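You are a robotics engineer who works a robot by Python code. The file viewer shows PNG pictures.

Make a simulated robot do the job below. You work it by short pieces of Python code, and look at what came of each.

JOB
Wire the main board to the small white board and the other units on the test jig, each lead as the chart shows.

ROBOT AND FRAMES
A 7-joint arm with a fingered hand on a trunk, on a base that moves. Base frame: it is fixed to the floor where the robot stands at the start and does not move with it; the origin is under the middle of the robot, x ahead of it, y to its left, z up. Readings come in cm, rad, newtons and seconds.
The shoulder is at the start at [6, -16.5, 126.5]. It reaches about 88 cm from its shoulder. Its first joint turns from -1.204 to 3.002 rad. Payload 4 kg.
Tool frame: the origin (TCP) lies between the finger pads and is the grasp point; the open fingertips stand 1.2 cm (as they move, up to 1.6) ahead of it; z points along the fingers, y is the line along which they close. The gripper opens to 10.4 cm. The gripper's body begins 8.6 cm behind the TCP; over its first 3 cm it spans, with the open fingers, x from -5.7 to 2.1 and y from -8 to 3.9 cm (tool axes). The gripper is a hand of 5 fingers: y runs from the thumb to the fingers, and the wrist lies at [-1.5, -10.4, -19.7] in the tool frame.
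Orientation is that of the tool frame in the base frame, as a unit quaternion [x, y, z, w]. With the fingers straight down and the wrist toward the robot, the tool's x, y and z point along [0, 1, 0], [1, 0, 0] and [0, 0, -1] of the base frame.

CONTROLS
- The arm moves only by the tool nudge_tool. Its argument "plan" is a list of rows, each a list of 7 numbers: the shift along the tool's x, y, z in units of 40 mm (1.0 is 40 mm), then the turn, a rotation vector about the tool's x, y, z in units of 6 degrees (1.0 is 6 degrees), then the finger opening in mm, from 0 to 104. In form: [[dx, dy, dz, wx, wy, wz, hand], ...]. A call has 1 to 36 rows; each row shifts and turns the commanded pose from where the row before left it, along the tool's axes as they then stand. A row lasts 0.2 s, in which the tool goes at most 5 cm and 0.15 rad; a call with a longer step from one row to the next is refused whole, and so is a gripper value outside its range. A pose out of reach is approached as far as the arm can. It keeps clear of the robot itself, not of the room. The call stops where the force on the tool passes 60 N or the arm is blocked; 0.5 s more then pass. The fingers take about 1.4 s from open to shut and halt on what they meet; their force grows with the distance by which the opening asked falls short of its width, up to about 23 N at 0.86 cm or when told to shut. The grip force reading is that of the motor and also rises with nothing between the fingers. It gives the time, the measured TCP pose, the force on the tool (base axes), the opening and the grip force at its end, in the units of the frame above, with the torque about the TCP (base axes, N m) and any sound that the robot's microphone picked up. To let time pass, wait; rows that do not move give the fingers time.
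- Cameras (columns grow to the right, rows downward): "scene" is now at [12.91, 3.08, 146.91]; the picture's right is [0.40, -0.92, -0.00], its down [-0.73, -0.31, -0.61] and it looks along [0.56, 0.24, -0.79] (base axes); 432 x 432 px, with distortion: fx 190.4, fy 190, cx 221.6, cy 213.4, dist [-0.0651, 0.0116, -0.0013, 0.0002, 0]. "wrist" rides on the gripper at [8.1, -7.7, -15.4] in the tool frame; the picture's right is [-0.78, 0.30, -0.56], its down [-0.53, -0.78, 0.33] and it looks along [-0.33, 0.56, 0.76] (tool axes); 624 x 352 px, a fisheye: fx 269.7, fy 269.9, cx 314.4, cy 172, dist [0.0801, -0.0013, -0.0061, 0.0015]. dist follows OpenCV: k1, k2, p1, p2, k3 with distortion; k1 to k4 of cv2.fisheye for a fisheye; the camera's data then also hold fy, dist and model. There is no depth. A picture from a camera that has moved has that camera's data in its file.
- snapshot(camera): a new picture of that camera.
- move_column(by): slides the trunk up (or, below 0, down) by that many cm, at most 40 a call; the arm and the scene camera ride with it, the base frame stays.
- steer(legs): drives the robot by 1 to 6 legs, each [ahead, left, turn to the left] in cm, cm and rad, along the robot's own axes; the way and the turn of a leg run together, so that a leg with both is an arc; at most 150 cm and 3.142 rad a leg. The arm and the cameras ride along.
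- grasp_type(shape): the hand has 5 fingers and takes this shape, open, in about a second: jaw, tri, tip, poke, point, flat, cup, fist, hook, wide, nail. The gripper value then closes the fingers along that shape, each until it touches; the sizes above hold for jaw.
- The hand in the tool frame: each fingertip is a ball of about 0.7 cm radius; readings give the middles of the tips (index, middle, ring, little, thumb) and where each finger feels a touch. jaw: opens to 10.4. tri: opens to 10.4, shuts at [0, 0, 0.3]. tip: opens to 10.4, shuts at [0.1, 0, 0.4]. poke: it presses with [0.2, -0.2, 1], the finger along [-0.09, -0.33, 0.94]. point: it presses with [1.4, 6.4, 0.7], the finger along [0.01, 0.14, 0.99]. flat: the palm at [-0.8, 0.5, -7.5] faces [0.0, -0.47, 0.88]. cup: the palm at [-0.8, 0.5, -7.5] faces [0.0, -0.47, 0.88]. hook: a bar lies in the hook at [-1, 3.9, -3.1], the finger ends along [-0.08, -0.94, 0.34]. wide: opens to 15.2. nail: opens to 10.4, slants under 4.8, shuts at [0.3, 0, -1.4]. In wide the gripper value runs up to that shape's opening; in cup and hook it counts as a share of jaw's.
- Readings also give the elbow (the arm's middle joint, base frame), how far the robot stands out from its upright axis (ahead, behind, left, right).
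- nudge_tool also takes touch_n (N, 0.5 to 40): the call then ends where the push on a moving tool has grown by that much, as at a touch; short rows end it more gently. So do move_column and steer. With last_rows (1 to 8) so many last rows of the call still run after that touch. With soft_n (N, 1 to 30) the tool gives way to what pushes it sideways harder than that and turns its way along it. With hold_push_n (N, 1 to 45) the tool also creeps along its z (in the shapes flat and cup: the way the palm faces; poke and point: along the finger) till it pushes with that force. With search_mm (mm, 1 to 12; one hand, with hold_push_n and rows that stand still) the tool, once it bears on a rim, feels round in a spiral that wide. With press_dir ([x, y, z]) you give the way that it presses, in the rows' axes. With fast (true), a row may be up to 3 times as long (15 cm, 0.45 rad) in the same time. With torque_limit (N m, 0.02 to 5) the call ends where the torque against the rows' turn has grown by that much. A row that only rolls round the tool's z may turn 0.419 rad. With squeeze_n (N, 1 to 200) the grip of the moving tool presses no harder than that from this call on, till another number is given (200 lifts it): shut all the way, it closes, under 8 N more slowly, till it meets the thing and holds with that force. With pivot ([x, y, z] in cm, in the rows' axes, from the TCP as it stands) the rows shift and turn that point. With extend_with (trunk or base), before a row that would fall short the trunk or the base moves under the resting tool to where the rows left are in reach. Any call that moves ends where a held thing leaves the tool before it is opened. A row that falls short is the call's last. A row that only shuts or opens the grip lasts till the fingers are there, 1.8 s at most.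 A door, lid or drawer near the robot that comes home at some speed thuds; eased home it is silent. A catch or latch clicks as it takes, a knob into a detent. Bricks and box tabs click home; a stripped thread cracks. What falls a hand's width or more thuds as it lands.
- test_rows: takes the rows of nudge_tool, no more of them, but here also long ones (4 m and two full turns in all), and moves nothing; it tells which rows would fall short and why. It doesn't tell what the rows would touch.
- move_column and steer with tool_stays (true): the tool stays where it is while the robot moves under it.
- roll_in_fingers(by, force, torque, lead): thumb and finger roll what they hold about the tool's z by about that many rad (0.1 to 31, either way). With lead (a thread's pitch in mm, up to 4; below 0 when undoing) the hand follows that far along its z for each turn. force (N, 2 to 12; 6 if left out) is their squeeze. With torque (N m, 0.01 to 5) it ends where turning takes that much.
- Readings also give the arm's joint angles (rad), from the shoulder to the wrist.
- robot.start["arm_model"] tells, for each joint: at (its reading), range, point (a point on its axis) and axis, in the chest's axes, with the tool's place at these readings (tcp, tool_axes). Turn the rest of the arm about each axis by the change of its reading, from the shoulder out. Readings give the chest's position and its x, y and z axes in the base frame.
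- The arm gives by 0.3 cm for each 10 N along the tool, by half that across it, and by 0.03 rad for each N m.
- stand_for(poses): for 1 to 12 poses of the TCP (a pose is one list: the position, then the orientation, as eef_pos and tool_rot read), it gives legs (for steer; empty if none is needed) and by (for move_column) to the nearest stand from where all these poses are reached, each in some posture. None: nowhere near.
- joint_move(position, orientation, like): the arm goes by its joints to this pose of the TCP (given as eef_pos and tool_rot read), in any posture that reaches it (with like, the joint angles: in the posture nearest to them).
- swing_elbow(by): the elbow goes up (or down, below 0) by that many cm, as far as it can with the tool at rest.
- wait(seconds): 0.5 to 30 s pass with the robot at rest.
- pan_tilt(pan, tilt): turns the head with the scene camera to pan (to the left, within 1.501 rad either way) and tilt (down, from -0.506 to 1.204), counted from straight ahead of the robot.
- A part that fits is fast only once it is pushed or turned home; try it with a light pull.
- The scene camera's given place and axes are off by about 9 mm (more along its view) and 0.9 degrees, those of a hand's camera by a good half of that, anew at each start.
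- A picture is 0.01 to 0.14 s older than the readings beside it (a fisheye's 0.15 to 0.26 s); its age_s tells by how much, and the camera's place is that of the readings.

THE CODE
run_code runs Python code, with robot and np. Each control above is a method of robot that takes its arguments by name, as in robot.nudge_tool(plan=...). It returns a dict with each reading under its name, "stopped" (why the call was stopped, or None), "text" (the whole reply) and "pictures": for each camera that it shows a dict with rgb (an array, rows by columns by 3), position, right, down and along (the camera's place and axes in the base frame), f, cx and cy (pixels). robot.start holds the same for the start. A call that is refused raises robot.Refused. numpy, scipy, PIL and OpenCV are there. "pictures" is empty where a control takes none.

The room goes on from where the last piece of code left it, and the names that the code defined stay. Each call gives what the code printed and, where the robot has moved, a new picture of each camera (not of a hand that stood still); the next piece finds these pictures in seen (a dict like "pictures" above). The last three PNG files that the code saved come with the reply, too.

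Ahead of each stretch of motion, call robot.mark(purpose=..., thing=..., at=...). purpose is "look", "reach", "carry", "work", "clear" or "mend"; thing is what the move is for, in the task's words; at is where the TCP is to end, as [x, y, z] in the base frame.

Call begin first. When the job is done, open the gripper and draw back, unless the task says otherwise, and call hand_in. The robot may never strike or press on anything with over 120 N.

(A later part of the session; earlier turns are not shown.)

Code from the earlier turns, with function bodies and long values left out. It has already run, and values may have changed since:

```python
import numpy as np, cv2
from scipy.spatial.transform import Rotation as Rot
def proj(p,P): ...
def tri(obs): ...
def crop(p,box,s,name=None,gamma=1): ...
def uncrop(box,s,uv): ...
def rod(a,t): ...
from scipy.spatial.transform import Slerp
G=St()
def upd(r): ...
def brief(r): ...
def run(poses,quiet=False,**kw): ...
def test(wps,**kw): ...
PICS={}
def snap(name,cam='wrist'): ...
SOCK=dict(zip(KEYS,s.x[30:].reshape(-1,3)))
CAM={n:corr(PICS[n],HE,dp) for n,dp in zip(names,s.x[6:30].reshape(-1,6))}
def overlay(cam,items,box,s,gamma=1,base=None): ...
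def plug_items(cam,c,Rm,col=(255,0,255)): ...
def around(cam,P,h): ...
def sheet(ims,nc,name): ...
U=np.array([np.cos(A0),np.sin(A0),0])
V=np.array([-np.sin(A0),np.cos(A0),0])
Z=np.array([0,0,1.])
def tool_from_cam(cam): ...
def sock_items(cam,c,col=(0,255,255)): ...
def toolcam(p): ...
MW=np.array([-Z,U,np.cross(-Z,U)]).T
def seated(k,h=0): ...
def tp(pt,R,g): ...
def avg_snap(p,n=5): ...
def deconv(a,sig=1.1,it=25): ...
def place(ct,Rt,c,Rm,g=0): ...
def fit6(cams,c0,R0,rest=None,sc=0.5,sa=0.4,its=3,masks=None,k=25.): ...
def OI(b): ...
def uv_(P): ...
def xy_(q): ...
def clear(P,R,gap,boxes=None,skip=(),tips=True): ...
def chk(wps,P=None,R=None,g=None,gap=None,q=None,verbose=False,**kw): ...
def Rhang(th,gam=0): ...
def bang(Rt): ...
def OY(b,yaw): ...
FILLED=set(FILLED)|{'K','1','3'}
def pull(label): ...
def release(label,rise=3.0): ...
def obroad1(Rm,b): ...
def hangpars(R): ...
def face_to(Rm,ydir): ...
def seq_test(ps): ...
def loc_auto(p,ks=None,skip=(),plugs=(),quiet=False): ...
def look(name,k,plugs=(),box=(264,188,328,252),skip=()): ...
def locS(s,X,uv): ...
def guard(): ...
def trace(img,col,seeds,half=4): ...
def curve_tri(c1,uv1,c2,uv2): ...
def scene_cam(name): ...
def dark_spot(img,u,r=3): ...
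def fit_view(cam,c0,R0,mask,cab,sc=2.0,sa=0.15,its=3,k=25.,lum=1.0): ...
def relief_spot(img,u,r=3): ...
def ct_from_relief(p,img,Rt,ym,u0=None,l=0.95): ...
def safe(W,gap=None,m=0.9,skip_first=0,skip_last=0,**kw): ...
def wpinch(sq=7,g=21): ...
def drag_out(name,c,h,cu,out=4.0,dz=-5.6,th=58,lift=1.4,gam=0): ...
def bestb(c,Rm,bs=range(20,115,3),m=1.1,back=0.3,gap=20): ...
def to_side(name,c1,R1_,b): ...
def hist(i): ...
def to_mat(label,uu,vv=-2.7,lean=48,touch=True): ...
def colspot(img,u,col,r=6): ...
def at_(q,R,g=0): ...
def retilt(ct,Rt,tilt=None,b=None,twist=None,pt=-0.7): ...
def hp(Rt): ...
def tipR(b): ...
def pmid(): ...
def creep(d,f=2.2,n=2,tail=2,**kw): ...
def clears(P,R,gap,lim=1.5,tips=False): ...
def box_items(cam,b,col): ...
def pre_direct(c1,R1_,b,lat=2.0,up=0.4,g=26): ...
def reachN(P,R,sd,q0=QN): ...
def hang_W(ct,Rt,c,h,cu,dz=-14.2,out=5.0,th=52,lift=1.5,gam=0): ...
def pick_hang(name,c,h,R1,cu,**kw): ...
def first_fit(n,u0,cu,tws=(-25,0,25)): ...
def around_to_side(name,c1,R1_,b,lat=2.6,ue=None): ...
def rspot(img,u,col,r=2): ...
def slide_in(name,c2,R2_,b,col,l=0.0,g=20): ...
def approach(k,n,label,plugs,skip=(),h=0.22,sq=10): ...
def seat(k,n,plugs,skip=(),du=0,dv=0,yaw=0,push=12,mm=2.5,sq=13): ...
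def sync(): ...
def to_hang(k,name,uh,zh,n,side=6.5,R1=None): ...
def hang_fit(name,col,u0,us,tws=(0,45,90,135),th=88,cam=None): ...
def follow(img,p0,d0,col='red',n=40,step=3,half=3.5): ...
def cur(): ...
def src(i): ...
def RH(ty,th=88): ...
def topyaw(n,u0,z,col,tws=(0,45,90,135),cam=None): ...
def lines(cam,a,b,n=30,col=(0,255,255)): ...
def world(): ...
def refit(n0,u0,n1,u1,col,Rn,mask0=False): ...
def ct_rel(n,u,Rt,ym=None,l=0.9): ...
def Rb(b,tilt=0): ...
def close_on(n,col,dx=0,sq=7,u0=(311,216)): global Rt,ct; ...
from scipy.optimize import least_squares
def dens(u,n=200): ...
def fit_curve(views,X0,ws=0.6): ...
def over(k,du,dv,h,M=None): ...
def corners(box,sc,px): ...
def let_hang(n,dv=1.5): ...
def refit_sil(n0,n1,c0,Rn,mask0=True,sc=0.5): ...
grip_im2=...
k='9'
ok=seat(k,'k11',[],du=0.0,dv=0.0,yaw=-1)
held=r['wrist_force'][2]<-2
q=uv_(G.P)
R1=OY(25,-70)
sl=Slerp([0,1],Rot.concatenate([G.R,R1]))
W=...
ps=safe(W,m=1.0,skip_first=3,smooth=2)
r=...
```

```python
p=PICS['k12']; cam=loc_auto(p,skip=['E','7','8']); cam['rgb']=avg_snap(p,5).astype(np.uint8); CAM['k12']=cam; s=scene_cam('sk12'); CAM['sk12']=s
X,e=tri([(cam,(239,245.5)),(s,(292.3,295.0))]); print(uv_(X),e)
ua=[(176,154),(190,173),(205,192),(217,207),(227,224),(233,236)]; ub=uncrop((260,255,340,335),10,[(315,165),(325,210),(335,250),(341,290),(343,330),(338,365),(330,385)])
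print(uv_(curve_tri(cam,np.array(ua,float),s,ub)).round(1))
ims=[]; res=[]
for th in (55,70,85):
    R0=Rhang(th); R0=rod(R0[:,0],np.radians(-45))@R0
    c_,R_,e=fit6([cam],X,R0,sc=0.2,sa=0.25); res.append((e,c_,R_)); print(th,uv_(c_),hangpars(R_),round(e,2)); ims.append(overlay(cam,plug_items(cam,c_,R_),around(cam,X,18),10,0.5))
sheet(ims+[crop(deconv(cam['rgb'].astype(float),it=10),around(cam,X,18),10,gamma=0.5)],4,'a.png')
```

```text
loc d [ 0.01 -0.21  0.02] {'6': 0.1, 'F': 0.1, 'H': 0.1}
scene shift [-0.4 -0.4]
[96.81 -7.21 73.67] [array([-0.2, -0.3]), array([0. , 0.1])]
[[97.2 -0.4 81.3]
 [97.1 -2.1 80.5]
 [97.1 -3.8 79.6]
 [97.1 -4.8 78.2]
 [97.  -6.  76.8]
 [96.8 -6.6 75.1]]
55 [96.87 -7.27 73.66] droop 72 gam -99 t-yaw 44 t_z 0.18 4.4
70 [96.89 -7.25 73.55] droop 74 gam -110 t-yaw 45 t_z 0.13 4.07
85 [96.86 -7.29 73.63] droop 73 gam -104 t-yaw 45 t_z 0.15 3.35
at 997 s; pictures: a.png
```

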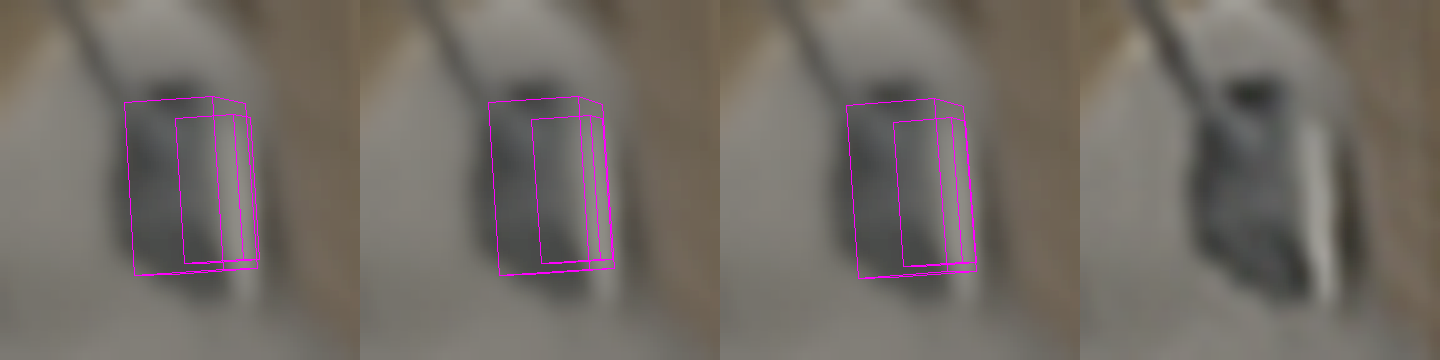

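```python
ck=xy_([96.85,-7.25,73.6])
def plugR(droop,ty,gam=0):
    R0=Rhang(droop,gam); l=R0[:,0]
    best_=None
    for a in np.arange(-90,91,1.):
        R_=rod(l,np.radians(a))@R0; t=uv_(R_[:,2]); y=(np.degrees(np.arctan2(t[0],-t[1]))-ty+90)%180-90
        if best_ is None or abs(y)<best_[0]: best_=(abs(y),R_)
    return best_[1]
for dr in (70,80,90):
  for ty in (43,53,63):
    R_=face_to(plugR(dr,ty),U-V); print(dr,ty,[(b,)+clear(*tp(ck,obroad1(R_,b),20))[:2] for b in (15,22,30,38)])
R_=face_to(plugR(72,45),U-V); w=tp(ck,obroad1(R_,28),20); print(clears(*w,lim=2.5)); print(test([tp(ck-3*V-2*U,w[1],20),w])); chk([tp(ck-3*V-2*U,w[1],20),w])
for b in (22,30,38): print(b,clears(*tp(SOCK['J']+0.9*Z,OI(b),7),lim=2.5))
```

```text
70 43 [(15, -2.05, 'slab'), (22, -1.62, 'slab'), (30, -1.11, 'slab'), (38, -0.6, 'slab')]
70 53 [(15, -1.53, 'slab'), (22, -1.02, 'slab'), (30, -0.43, 'slab'), (38, 0.15, 'slab')]
70 63 [(15, -0.9, 'slab'), (22, -0.33, 'slab'), (30, 0.32, 'slab'), (38, 0.96, 'slab')]
80 43 [(15, -1.14, 'slab'), (22, -0.73, 'slab'), (30, -0.24, 'slab'), (38, 0.24, 'slab')]
80 53 [(15, -0.57, 'slab'), (22, -0.09, 'slab'), (30, 0.47, 'slab'), (38, 0.92, 'slab')]
80 63 [(15, 0.04, 'slab'), (22, 0.58, 'slab'), (30, 1.19, 'slab'), (38, 1.46, 'slab')]
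90 43 [(15, -0.21, 'slab'), (22, 0.13, 'slab'), (30, 0.5, 'slab'), (38, 0.66, 'slab')]
90 53 [(15, 0.33, 'slab'), (22, 0.77, 'slab'), (30, 1.0, 'slab'), (38, 1.18, 'slab')]
90 63 [(15, 0.92, 'slab'), (22, 1.3, 'slab'), (30, 1.53, 'slab'), (38, 1.68, 'slab')]
{'slab': (-0.9, [0.2, -3.4, -4.8]), 'plate': (1.01, [0.2, -3.4, -4.8]), 'keyb': (1.72, [-1.5, -7.6, -16.0]), 'keys': (1.35, [-1.5, -7.6, -16.0]), 'SD': (2.32, [-1.5, -7.6, -16.0])}
every row is in reach
fingertips at the last pose, as now bent (base frame): [[98.7, -4.0, 74.1], [94.7, -3.3, 78.2], [93.3, -4.4, 78.4], [92.3, -5.2, 78.8], [95.8, -1.4, 73.3]]
rows 13 clear [6.24, 6.11, 6.01, 5.91, 5.54, 5.23, 4.84, 4.34, 3.53, 2.65, 1.31, -0.23, -0.9] min (-0.9, 'slab', [0.2, -3.4, -4.8]) arm (3.5, 'keys') ik 0.0 margin 0.05 q [ 0.07 -0.29  0.56  1.35 -1.22 -1.39  2.14]
22 {'spk2': (0.77, [0.0, -2.1, -1.2]), 'SJ': (1.88, [0.0, -2.1, -1.2])}
30 {'spk2': (0.57, [0.0, -2.1, -1.2]), 'neigh': (2.14, [-4.4, 1.6, -4.7]), 'SJ': (1.79, [0.0, -2.1, -1.2])}
38 {'spk2': (0.36, [-4.4, 1.6, -4.7]), 'neigh': (1.22, [-4.4, 1.6, -4.7]), 'SJ': (1.69, [0.0, -2.1, -1.2])}
at 997 s; pictures: scene, wrist
```

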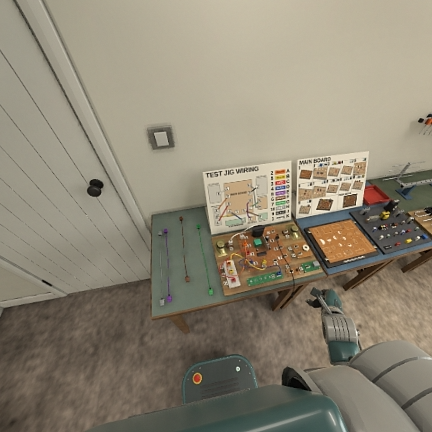

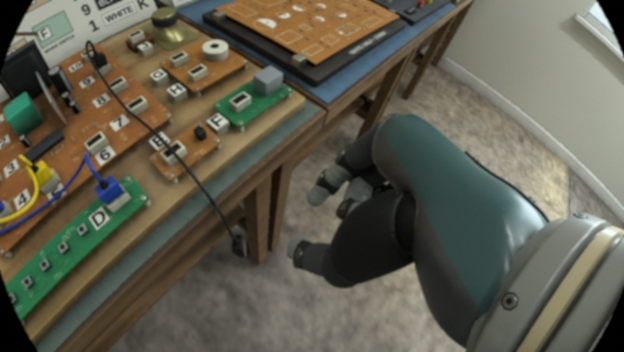

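```python
Rtrue=face_to(plugR(72,43),U-V)
for dr in (72,80,88):
  for ty in (58,64,70,76):
    R_=face_to(plugR(dr,ty),U-V); o=[]
    for b in (10,16,22,28):
        Rg=obroad1(R_,b); o.append((b,round(bang(Rg.inv().as_matrix()@Rtrue)),clear(*tp(ck,Rg,17))[0]))
    Rr=Rg.inv().as_matrix()@Rtrue; print(dr,ty,o,hp(Rr))
print('width')
for dr in (72,85):
  for ty in (-47,-57,-67):
    R_=face_to(plugR(dr,ty),U+V); print(dr,ty,[(b,clear(*tp(ck,obroad1(R_,b),22))[0]) for b in (10,16,22,28)])
```

```text
72 58 [(10, 10, -1.39), (16, 16, -0.93), (22, 22, -0.47), (28, 28, -0.01)] b 28.0 tilt -0.0 twist -15.0
72 64 [(10, 10, -1.06), (16, 16, -0.57), (22, 22, -0.09), (28, 28, 0.4)] b 28.0 tilt 0.0 twist -21.0
72 70 [(10, 10, -0.71), (16, 16, -0.2), (22, 22, 0.3), (28, 28, 0.8)] b 28.0 tilt -0.0 twist -27.0
72 76 [(10, 10, -0.35), (16, 16, 0.17), (22, 22, 0.69), (28, 28, 1.2)] b 28.0 tilt 0.0 twist -33.0
80 58 [(10, 17, -0.62), (16, 23, -0.18), (22, 29, 0.26), (28, 35, 0.7)] b 34.8 tilt 4.2 twist -16.2
80 64 [(10, 17, -0.28), (16, 23, 0.19), (22, 29, 0.66), (28, 35, 1.12)] b 35.2 tilt 3.5 twist -22.2
80 70 [(10, 18, 0.07), (16, 24, 0.56), (22, 30, 1.05), (28, 36, 1.54)] b 35.5 tilt 2.7 twist -28.1
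80 76 [(10, 18, 0.43), (16, 24, 0.94), (22, 30, 1.44), (28, 36, 1.9)] b 35.8 tilt 1.9 twist -34.1
88 58 [(10, 24, 0.12), (16, 30, 0.53), (22, 36, 0.95), (28, 42, 1.23)] b 41.7 tilt 8.4 twist -16.8
88 64 [(10, 24, 0.45), (16, 30, 0.9), (22, 36, 1.34), (28, 42, 1.53)] b 42.5 tilt 6.9 twist -22.7
88 70 [(10, 25, 0.79), (16, 31, 1.27), (22, 37, 1.66), (28, 43, 1.84)] b 43.1 tilt 5.4 twist -28.6
88 76 [(10, 26, 1.14), (16, 32, 1.63), (22, 38, 1.96), (28, 44, 2.04)] b 43.5 tilt 3.8 twist -34.4
width
72 -47 [(10, -1.57), (16, -1.32), (22, -0.95), (28, -0.56)]
72 -57 [(10, -1.26), (16, -0.85), (22, -0.4), (28, 0.02)]
72 -67 [(10, -0.8), (16, -0.32), (22, 0.18), (28, 0.61)]
85 -47 [(10, -0.64), (16, -0.35), (22, -0.05), (28, 0.24)]
85 -57 [(10, -0.17), (16, 0.17), (22, 0.51), (28, 0.84)]
85 -67 [(10, 0.35), (16, 0.74), (22, 1.11), (28, 1.45)]
at 997 s; pictures: none, as the robot has not moved
```

```python
Rh_=face_to(plugR(88,64),U-V); pre,Rg,wv=pre_direct(ck,Rh_,17,lat=2.6,up=0.3); print(uv_(pre[0]),clear(*pre)); sync(); sl=Slerp([0,1],Rot.concatenate([G.R,Rg]))
W=[(xy_([97.5,-12,78]),sl(0.6),26),pre]; ps=safe(W,m=1.2,v=1.8,smooth=1.5); chk(W)
if ps:
    r=run(ps,touch_n=5); p=snap('tmp'); p=snap('k13'); crop(p,(230,150,390,290),5,'b.png',gamma=0.55)
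    cam=loc_auto(p,skip=['E','7','8']); cam['rgb']=avg_snap(p,5).astype(np.uint8); CAM['k13']=cam; print(uv_(tool_from_cam(cam)[0]-np.array(r['eef_pos'])))
    c2,R2_,e=fit6([CAM['k12'],cam],ck,Rtrue,sc=0.3,sa=0.25); print(uv_(c2),hangpars(R2_),e)
    sheet([overlay(cm,plug_items(cm,c2,R2_),around(cm,c2,20),10,0.5) for cm in (CAM['k12'],cam)]+[crop(deconv(cam['rgb'].astype(float),it=10),around(cam,c2,20),10,gamma=0.5)],3,'a.png')
```

```text
[95.71 -9.71 74.36] (3.28, 'slab', [0.2, -3.5, -4.8])
rows 9 clear [6.28, 6.29, 6.43, 6.63, 6.36, 5.64, 4.55, 3.64, 3.28] every row is in reach OK
rows 9 clear [6.28, 6.29, 6.43, 6.64, 6.29, 5.62, 4.56, 3.64, 3.28] min (3.28, 'slab', [0.2, -3.5, -4.8]) arm (10.3, 'keyb') ik 0.0 margin 0.05 q [-0.17 -0.35  0.57  1.69 -0.9  -1.09  1.74]
t 1001.6 | eef_pos [96.19, -5.01, 74.52] | tool_rot [0.828, 0.545, 0.115, -0.067] | wrist_force [0.1, -1.0, -0.1] | wrist_torque [-0.03, 0.01, -0.04] | finger_gap 2.36 | grip_force 0.1 | joint angles [-0.305, -0.023, 0.208, 1.698, -0.677, -1.36, 2.011] | elbow [77.32, -37.56, 100.84]
   >> None ["joints allow a turn about the tool's z of: [3.491, -6.283]"]
   err [0.13 0.2  0.16] [ 0.09  0.02 -0.11]
loc d [0.1  0.05 0.05] {'F': 0.0, 'H': 0.0}
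[ 0.21 -0.11 -0.01]
[97.01 -6.91 72.68] droop 64 gam -90 t-yaw 45 t_z -0.33 7.200973518986249
at 1002 s; pictures: scene, wrist, b.png, a.png
```

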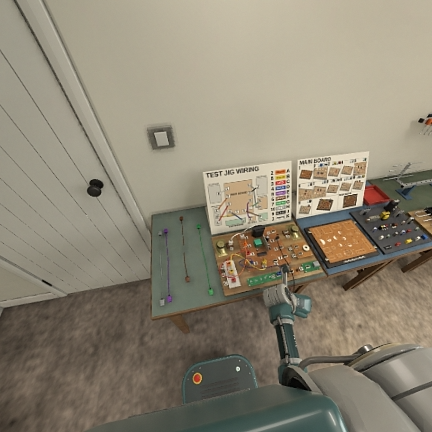

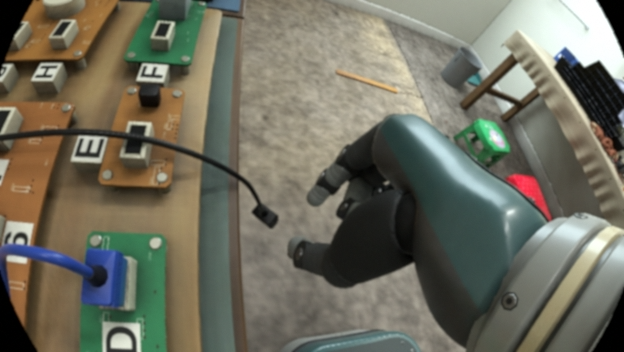

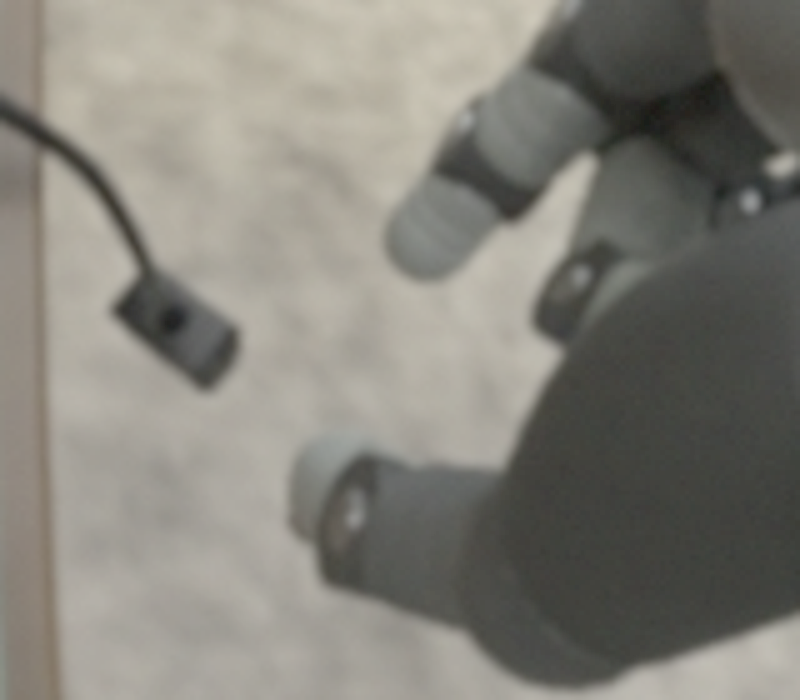

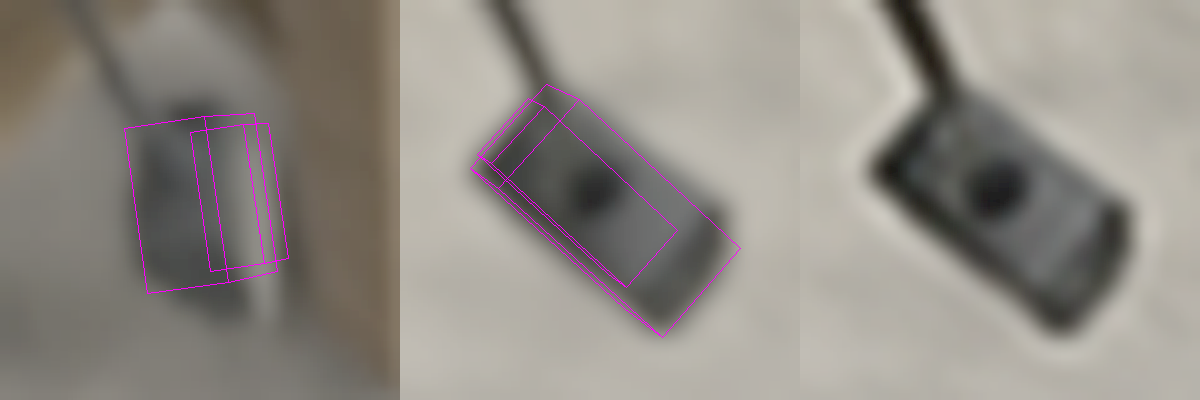

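```python
cA,cB=CAM['k12'],CAM['k13']; bxB=around(cB,c2,20); bxA=around(cA,X,18)
R0=face_to(plugR(68,50),U-V); sw=np.sign(R0[:,1]@(-U-V)); st=np.sign(R0[:,2]@(U-V))
def PB(x,y): return uncrop(bxB,10,[(x,y)])[0]
def PA(x,y): return uncrop(bxA,10,[(x,y)])[0]
obs=[(cB,(-.68,-sw*.795,st*.42),PB(152,84)),(cB,(-.68,-sw*.795,-st*.42),PB(72,166)),(cB,(-.68,sw*.795,st*.42),PB(302,203)),(cB,(-.68,sw*.795,-st*.42),PB(232,292)),(cB,(.68,sw*.795,-st*.42),PB(264,334)),(cB,(.68,sw*.795,st*.42),PB(335,238)),(cB,(-.9,0,0),PB(196,189)),
     (cA,(-.68,-sw*.795,st*.42),PA(200,80)),(cA,(-.68,sw*.795,-st*.42),PA(113,245)),(cA,(.68,sw*.795,st*.42),PA(245,305))]
def res(x):
    R_=Rot.from_rotvec(x[3:]).as_matrix()@R0; return np.concatenate([proj(cm,ck+x[:3]+R_@np.array(q))[0]-u for cm,q,u in obs]+[x[:3]*0.3])
o=least_squares(res,np.zeros(6)); c2=ck+o.x[:3]; R2_=Rot.from_rotvec(o.x[3:]).as_matrix()@R0; print(uv_(c2),hangpars(R2_),np.abs(o.fun).max())
sheet([overlay(cm,plug_items(cm,c2,R2_),around(cm,c2,20),10,0.5) for cm in (cA,cB)],2,'a.png')
out=[]
for a1 in range(-30,31,3):
    for a2 in range(-30,31,3):
        Q=rod(R2_[:,0],np.radians(a1))@rod(R2_[:,1],np.radians(a2))@R2_
        for b in (22,26,30):
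            out.append((round(np.hypot(a1,a2),1),a1,a2,b,clear(*tp(c2,obroad1(Q,b),17))[0]))
for b in (22,26,30): print(sorted([o_ for o_ in out if o_[3]==b and o_[4]>=0.6])[:4])
```

```text
[97.02 -6.98 72.56] droop 68 gam -13 t-yaw 48 t_z -0.31 2.181622966601367
[]
[(np.float64(31.3), -30, 9, 26, 0.62), (np.float64(32.3), -30, 12, 26, 0.65), (np.float64(33.5), -30, -15, 26, 0.6), (np.float64(33.5), -30, 15, 26, 0.69)]
[(np.float64(25.6), -24, -9, 30, 0.6), (np.float64(26.8), -24, -12, 30, 0.64), (np.float64(27.0), -27, 0, 30, 0.72), (np.float64(27.2), -27, -3, 30, 0.73)]
at 1002 s; pictures: a.png
```

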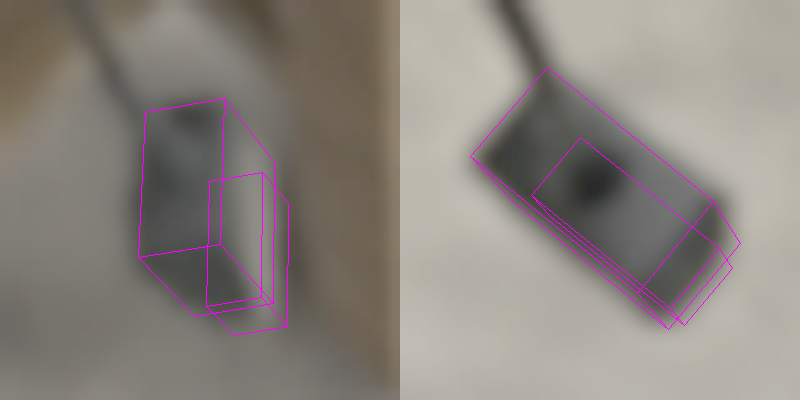

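```python
G.P,G.R=tool_from_cam(CAM['k13']); Rg=obroad1(Rh_,20); tgt=c2+0.1*Rg.apply([0,1.,0])-0.1*R2_[:,0]
wv=R2_[:,1]*np.sign(R2_[:,1]@(-U-V))
W=[tp(tgt+1.3*wv+0.1*Z,Rg,22),tp(tgt,Rg,20)]; ps=safe(W,m=0.45,v=0.9,smooth=1)
if ps:
    r=run(ps,touch_n=3); p=snap('tmp'); p=snap('k14'); ct=Rg.inv().apply(c2-W[-1][0]); Rt=Rg.inv().as_matrix()@R2_; print(ct,hp(Rt)); grip_im2(p,ct,Rt,0.6)
```

```text
rows 6 clear [3.05, 2.57, 1.97, 1.42, 1.01, 0.88] every row is in reach OK
t 1003.5 | eef_pos [97.3, -2.59, 72.91] | tool_rot [0.825, 0.543, 0.136, -0.076] | wrist_force [0.4, 0.0, 0.3] | wrist_torque [0.02, -0.02, -0.03] | finger_gap 1.96 | grip_force 0.0 | joint angles [-0.262, 0.141, 0.054, 1.585, -0.592, -1.386, 2.208] | elbow [82.21, -35.48, 100.42]
   >> None ["joints allow a turn about the tool's z of: [3.491, -3.142]"]
   err [-0.03 -0.02 -0.12] [-0.45 -0.24 -0.21]
[-0.04 -0.15  0.48] b 35.4 tilt 12.5 twist -19.6
at 1004 s; pictures: scene, wrist, a.png
```

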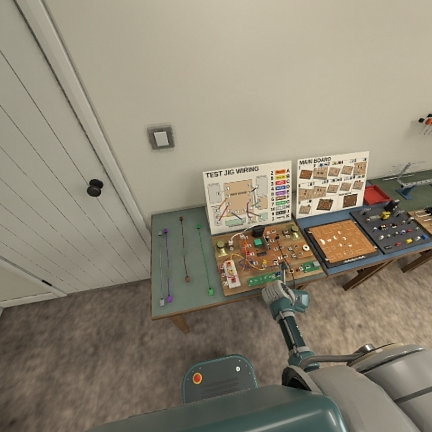

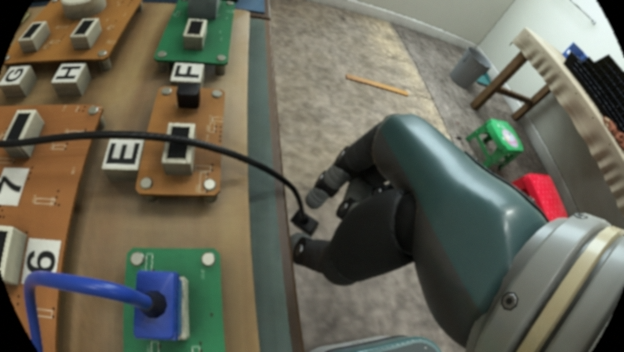

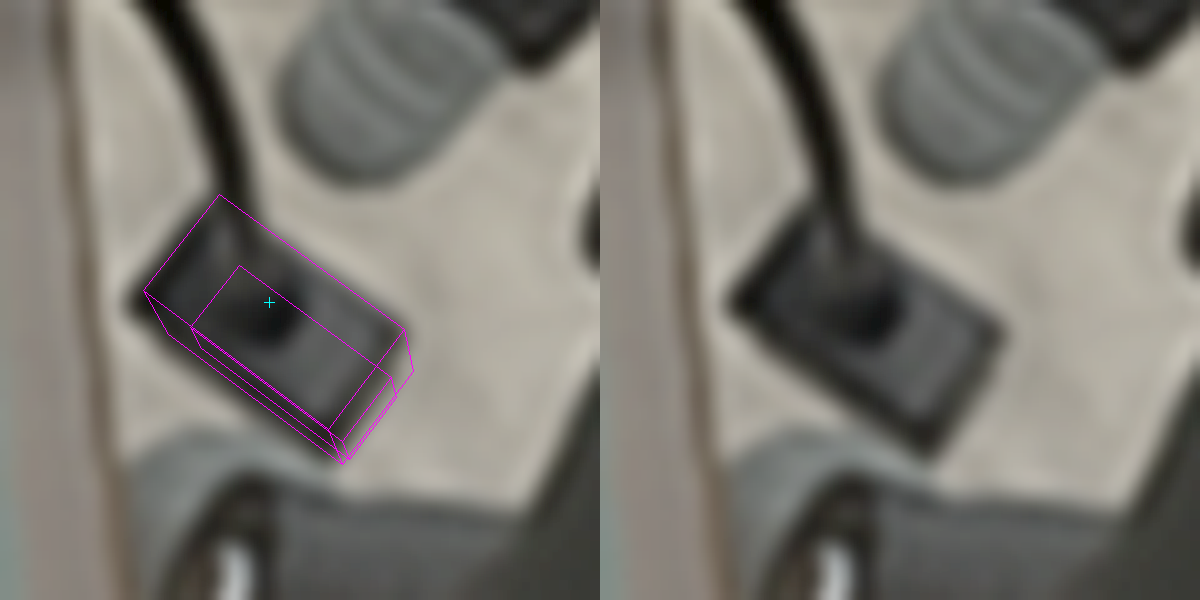

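```python
r=upd(robot.nudge_tool(plan=[[0,0,0,0,0,0,0]],squeeze_n=7)); G.g=0; brief(r); print(r['fingertips'])
p=snap('tmp'); p=snap('k15'); Rt=Rb(33); ct,pp=ct_rel('k15',(305,219),Rt); print(ct,pp,hp(tipR(33))); grip_im2(p,ct,Rt,0.6)
```

```text
t 1004.8 | eef_pos [97.27, -2.58, 72.93] | tool_rot [0.825, 0.543, 0.136, -0.076] | wrist_force [-0.5, 0.5, 0.6] | wrist_torque [-0.01, 0.0, 0.05] | finger_gap 0.58 | grip_force 7.0 | joint angles [-0.262, 0.14, 0.054, 1.587, -0.592, -1.386, 2.206] | elbow [82.51, -35.79, 100.68]
   >> None ['mean force: [0.23, 0.17, 0.3]', 'touch: [[0.09, 0.52, 0.5], -, -, -, [-0.05, -0.46, 0.18]]', "joints allow a turn about the tool's z of: [3.491, -3.142]"]
[[0.09, 0.84, 0.38], [-0.86, -0.42, -5.14], [-2.54, -0.71, -5.95], [-3.67, -0.79, -6.51], [-0.04, -1.1, 0.36]]
[-0.17 -0.13  0.81] [-0.48  0.07  0.  ] b 33.0 tilt -1.9 twist 7.2
at 1005 s; pictures: scene, wrist, a.png
```

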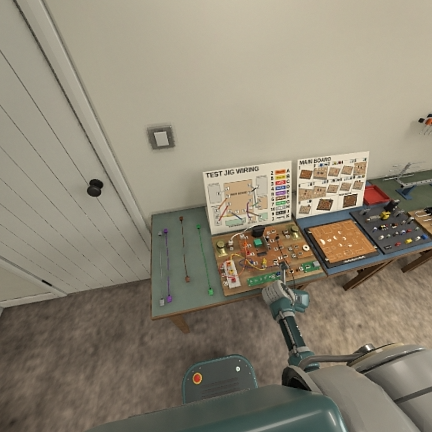

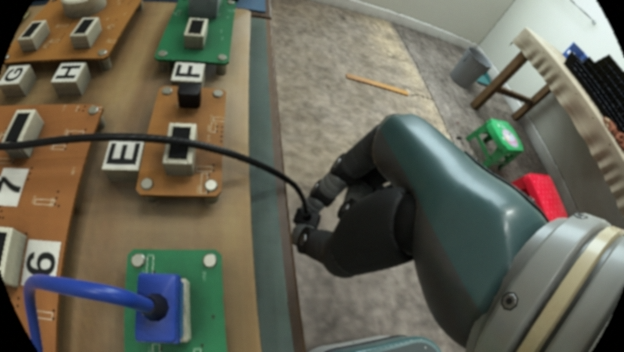

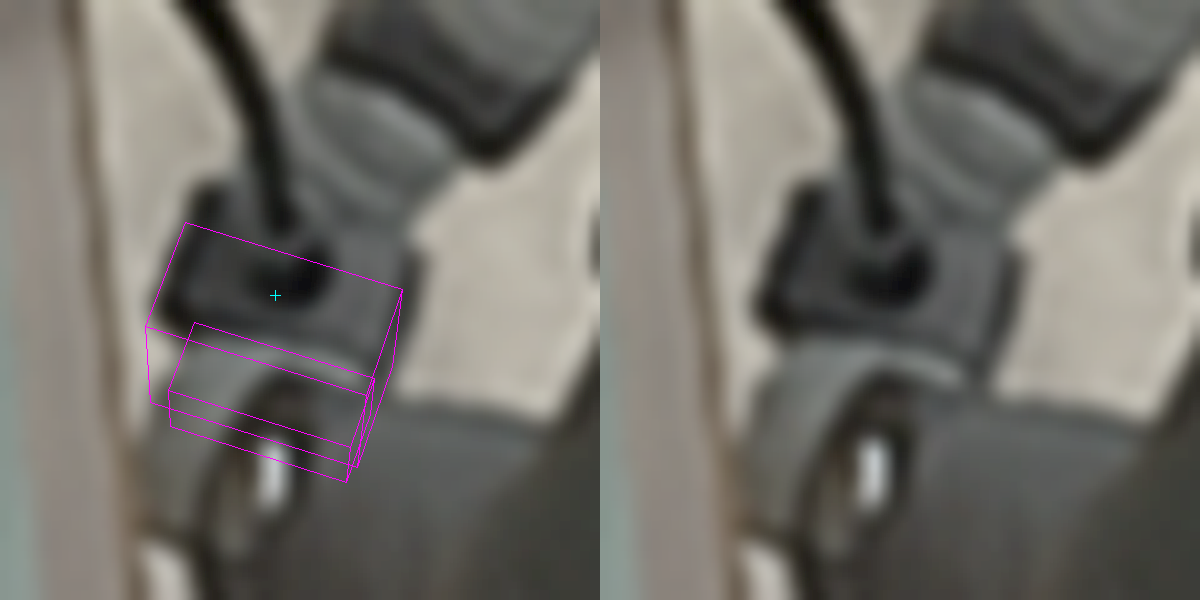

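```python
tc=toolcam(p); ct,pp=ct_rel('k15',(306.9,216.7),Rb(34)); print(ct,pp)
for b in (26,30,34,38):
    R_=Rb(b,-2); X=np.array([ct-R_[:,0]*t for t in (0.9,1.2,1.8,2.6)]); print(b,((proj(tc,X)-[278,190])*10+5).round(0).tolist())
Rt=retilt(ct,Rb(33),tilt=-2,twist=1)[1]; k='J'; sync(); ct0=ct.copy()
hv=place(ct,Rt,seated(k,0.71+0.7),MW); RA=hv[1]; print(clears(*place(ct,Rt,seated(k),MW),lim=2))
W=[at_([97.3,-9,74.5],G.R),at_([98,-9.5,81],OY(24,-100)),at_([100.5,-4,88],OY(28,-60)),at_([103,6,90.5],OY(32,-20)),at_([103.9,17.5,89],RA),at_([103.9,19.6,85.5],RA),hv]
ps=safe(W,gap=7,v=2.6,acc=3,m=0.8,smooth=2); chk(W,gap=7,v=2.6)
```

```text
[-0.04 -0.13  0.35] [-0.02 -0.07  0.  ]
26 [[313.0, 274.0], [320.0, 255.0], [335.0, 215.0], [356.0, 159.0]]
30 [[304.0, 271.0], [308.0, 251.0], [317.0, 209.0], [328.0, 149.0]]
34 [[295.0, 268.0], [296.0, 247.0], [298.0, 203.0], [300.0, 140.0]]
38 [[287.0, 265.0], [284.0, 244.0], [279.0, 198.0], [272.0, 133.0]]
{'spk2': (0.3, [0.0, -2.0, -1.6]), 'neigh': (1.67, [-4.4, 1.6, -4.7]), 'SJ': (1.33, [0.0, -1.8, -1.2])}
rows 25 clear [1.2, 2.1, 3.24, 3.8, 4.32, 4.92, 5.35, 5.64, 5.5, 5.72, 6.02, 6.36, 6.61, 7.06, 7.68, 8.07, 7.98, 7.73, 7.4, 6.63, 5.56, 3.94, 2.24, 1.31, 1.06] every row is in reach OK
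rows 24 clear [1.35, 2.65, 3.63, 4.02, 4.65, 5.12, 5.66, 5.54, 5.57, 5.87, 6.18, 6.43, 6.83, 7.33, 8.1, 8.04, 7.86, 7.52, 6.93, 6.21, 4.83, 2.9, 1.45, 1.06] min (1.06, 'spk2', [0.0, -1.2, 0.4]) arm (8.3, 'keys') ik 0.68 margin 0.09 q [ 0.82  0.62 -0.2   0.12  1.65 -1.06 -1.02]
at 1005 s; pictures: scene, wrist
```

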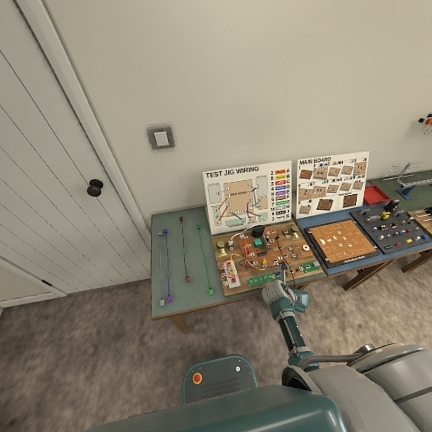

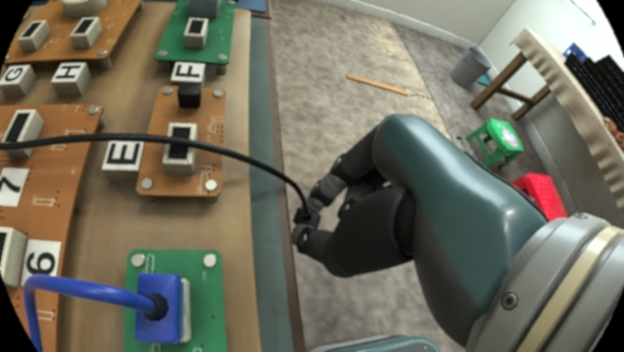

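```python
Rt=retilt(ct,Rb(35.5),tilt=-2,twist=1)[1]; ct=np.array([-0.05,-0.12,0.38]); hv=place(ct,Rt,seated(k,0.71+0.7),MW); RA=hv[1]
W=[at_([97.3,-9,74.5],G.R),at_([98,-9.5,81],OY(24,-100)),at_([101,-4,89],OY(28,-60)),at_([103.5,6,93],OY(32,-20)),at_([104.1,17,93.5],RA),at_([104.0,19.6,92.5],RA)]
ps=safe(W,gap=7,v=2.6,acc=3,m=0.8,smooth=2); chk(W,gap=7,v=2.6)
if ps:
    robot.mark(purpose="carry",thing="black lead, free plug, to socket J",at=place(ct,Rt,seated(k,1.4),MW)[0].tolist())
    r=run(ps,touch_n=6,squeeze_n=8); r=upd(robot.move_column(by=-6.5,touch_n=6)); brief(r); sync(); print(r['fingertips']); p=snap('tmp'); p=look('k16',k,plugs=[],box=(262,182,342,262),skip=['8','7'])
```

```text
rows 23 clear [1.2, 2.12, 3.26, 3.82, 4.39, 5.08, 5.72, 5.95, 6.06, 6.61, 7.24, 7.76, 8.39, 8.98, 9, 9, 9, 9, 9, 9, 9, 9, 9] every row is in reach OK
rows 22 clear [1.35, 2.68, 3.64, 4.06, 4.76, 5.37, 5.96, 5.93, 6.31, 6.92, 7.56, 8.03, 8.67, 9, 9, 9, 9, 9, 9, 9, 9, 9] min (1.35, 'slab', [0.2, -3.3, -4.8]) arm (8.3, 'keys') ik 9.3 margin 0.05 q [-1.1   2.19  0.    1.36  0.94  0.56  1.61]
t 1023.5 | eef_pos [102.92, 24.51, 93.06] | tool_rot [-0.018, 0.953, 0.016, -0.303] | wrist_force [0.3, -0.5, 0.0] | wrist_torque [-0.03, 0.0, 0.0] | finger_gap 0.37 | grip_force 7.4 | joint angles [0.815, 1.028, -1.112, 0.803, -0.686, 0.833, 2.45] | elbow [105.57, -14.19, 120.97]
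   >> None ['touch: [[0.15, 0.43, 0.42], -, -, -, [0.26, -0.57, 0.26]]', "joints allow a turn about the tool's z of: [0.349, -0.175]"]
   err [-0.22 -0.07  0.22] [ 0.38 -0.24 -0.29]
t 1028.3 | eef_pos [102.84, 24.41, 86.57] | tool_rot [-0.018, 0.953, 0.016, -0.303] | wrist_force [-0.2, -0.3, -0.1] | wrist_torque [0.02, -0.02, -0.02] | finger_gap 0.51 | grip_force 7.2 | joint angles [0.801, 1.018, -1.093, 0.794, -0.695, 0.836, 2.445] | elbow [105.44, -14.4, 114.92]
   >> None ['touch: [[0.22, 0.39, 0.46], -, -, -, [0.19, -0.62, 0.3]]']
[[0.22, 0.8, 0.47], [-0.81, -0.26, -5.84], [-2.43, -0.56, -6.47], [-3.72, -0.48, -7.11], [0.17, -1.09, 0.3]]
loc d [0.12 0.12 0.06] None
nose [-0.07 -0.09  3.77] pinch over socket [-0.28 -0.09  5.31]
at 1028 s; pictures: scene, wrist, a.png
```

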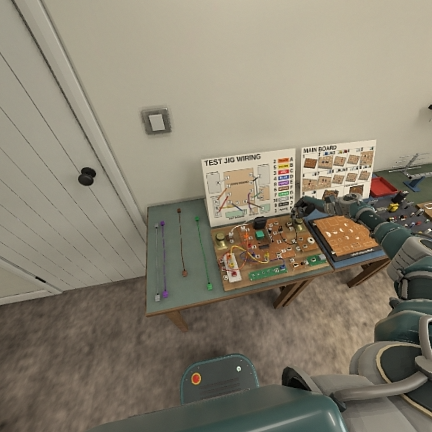

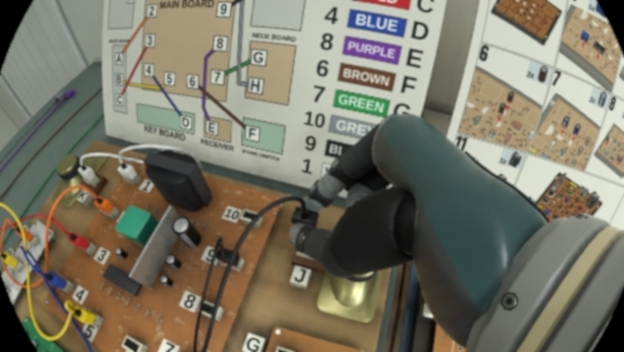

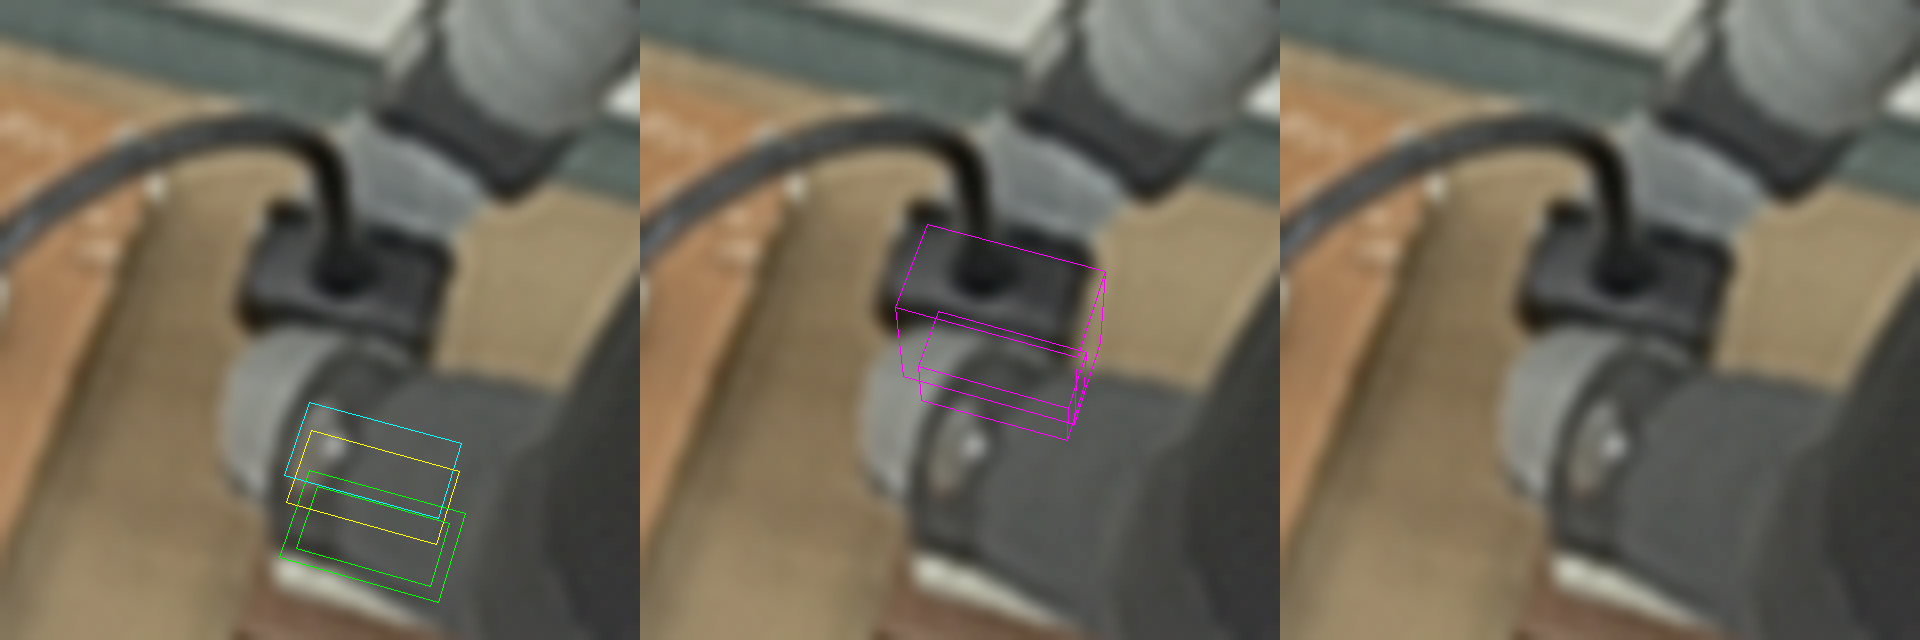

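```python
ct,pp=ct_rel('k16',(304.4,215.8),Rt); print(ct,pp)
hv=place(ct,Rt,seated(k,0.71+0.6),MW); ps=safe([hv],gap=7,v=1.2,acc=2,m=0.8); chk([hv])
if ps:
    r=run(ps,touch_n=4); print(r['fingertips']); p=snap('tmp'); p=look('k17',k,plugs=[],box=(262,182,342,262),skip=[])
    cam=CAM['k17']; overlay(cam,sum([sock_items(cam,SOCK[k_],(0,255,0)) for k_ in ('10','8','7','6','G','H','J')],[]),(100,170,400,352),5,0.7).save('b.png')
```

```text
[ 0.08 -0.14  0.45] [-0.12 -0.06  0.  ]
rows 5 clear [3.32, 2.58, 1.65, 1.05, 0.88] every row is in reach OK
rows 3 clear [2.97, 1.32, 0.88] min (0.88, 'spk2', [0.0, -1.2, 0.4]) arm (11.5, 'neigh') ik 0.0 margin 0.54 q [ 0.8   0.9  -1.07  0.58 -0.67  0.91  2.33]
t 1030.1 | eef_pos [103.13, 24.49, 83.39] | tool_rot [-0.022, 0.951, 0.011, -0.308] | wrist_force [0.3, 0.4, 0.5] | wrist_torque [0.0, -0.02, -0.02] | finger_gap 0.51 | grip_force 7.4 | joint angles [0.803, 0.908, -1.07, 0.588, -0.674, 0.915, 2.335] | elbow [103.12, -12.26, 112.78]
   >> None ['touch: [[0.18, 0.41, 0.46], -, -, -, [0.22, -0.52, 0.29]]', "joints allow a turn about the tool's z of: [0.349, 0.0]"]
   err [-0.03 -0.11 -0.09] [-0.04  0.36  0.33]
[[0.22, 0.8, 0.47], [-0.81, -0.26, -5.84], [-2.43, -0.56, -6.47], [-3.72, -0.48, -7.11], [0.17, -1.09, 0.3]]
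loc d [0.2  0.05 0.22] {'8': 0.1, '10': 0.1}
nose [ 0.19 -0.03  0.63] pinch over socket [0.14 0.06 2.16]
at 1030 s; pictures: scene, wrist, a.png, b.png
```

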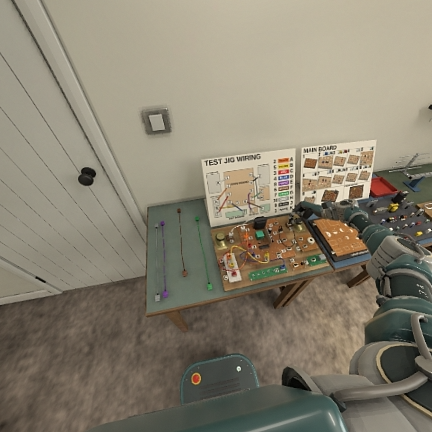

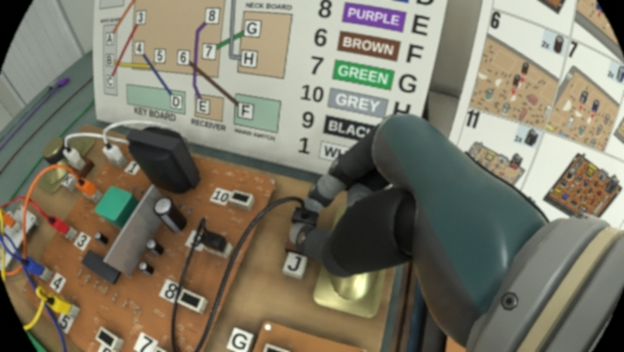

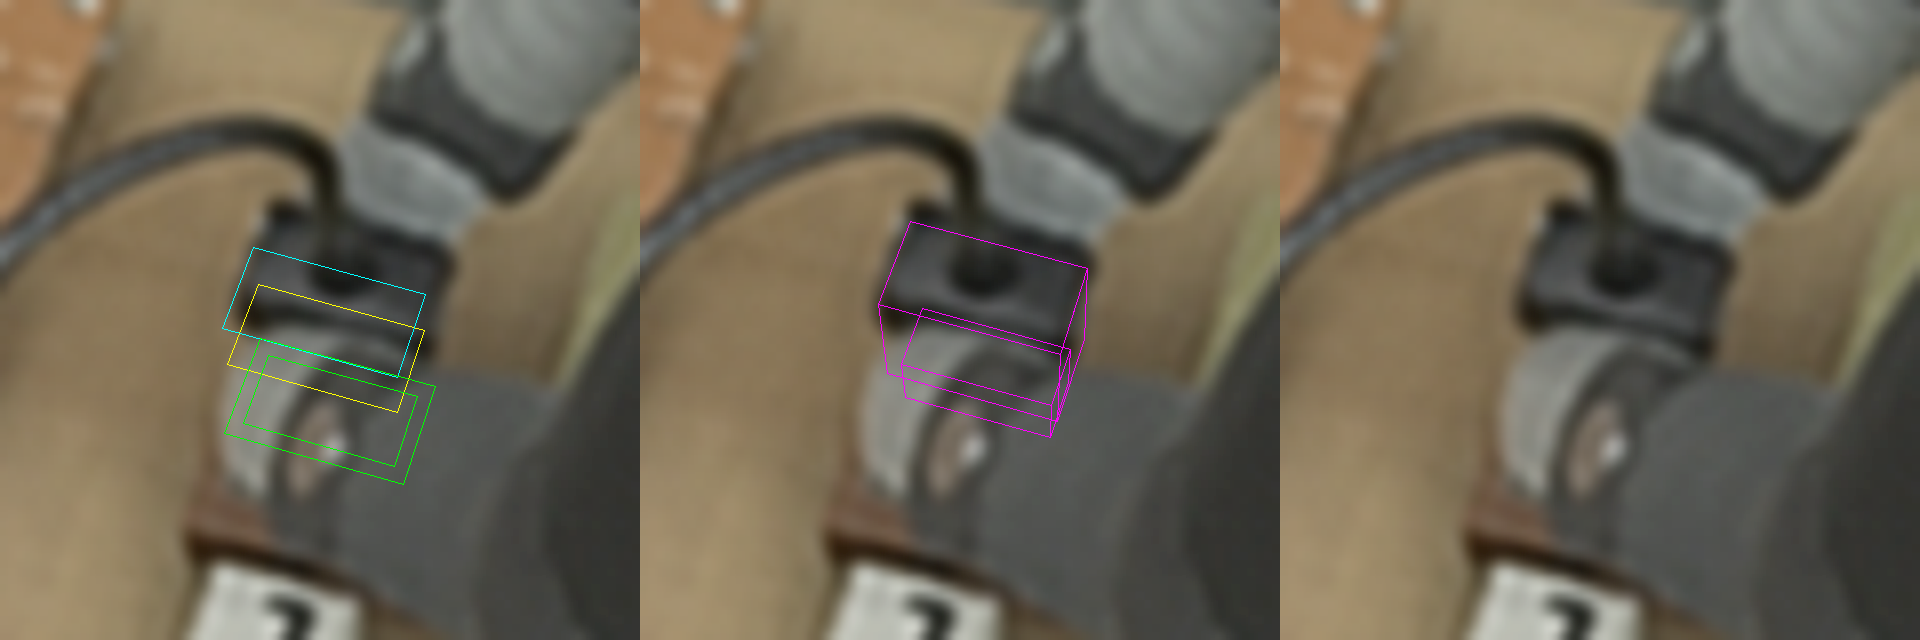

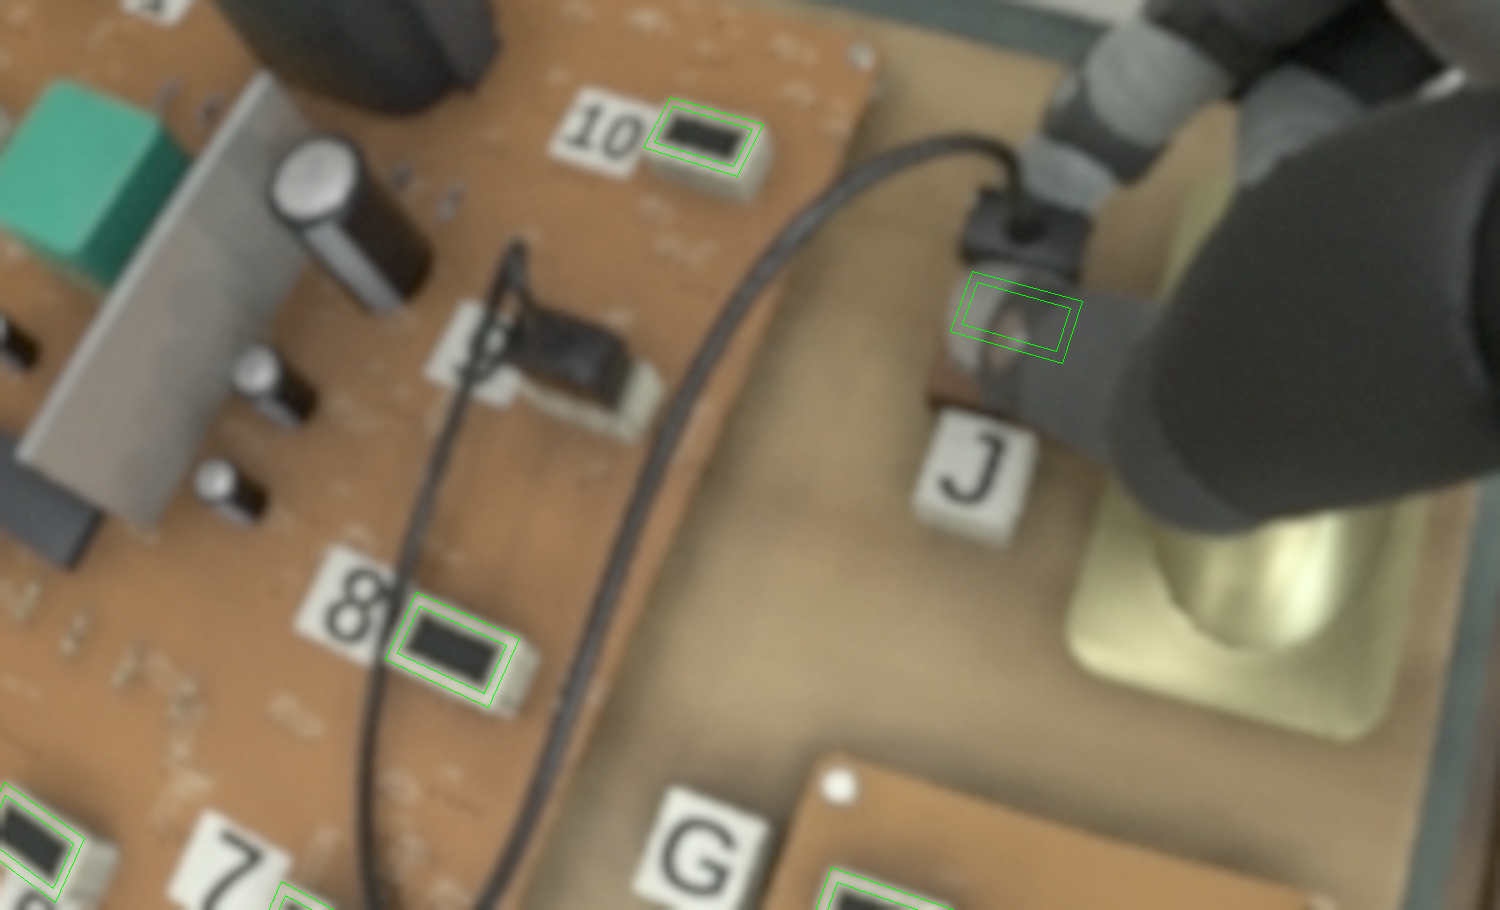

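```python
ims=[]
for n in ('k8','k7','b15','y22','y16'):
    cm=CAM[n] if n in CAM and n in ('y22',) else loc_auto(PICS[n],skip=['J']); 
    ims.append(overlay(cm,sock_items(cm,SOCK['J'],(0,255,0)),around(cm,SOCK['J'],14),12,0.8))
sheet(ims,5,'a.png')
```

```text
loc d [0. 0. 0.] None
loc d [0. 0. 0.] None
loc d [0. 0. 0.] None
loc d [ 0.12 -0.05  0.09] {'6': 0.1, '7': 0.1, '8': 0.1, 'E': 0.0, 'F': 0.0, 'G': 0.1, 'H': 0.0}
at 1030 s; pictures: a.png
```

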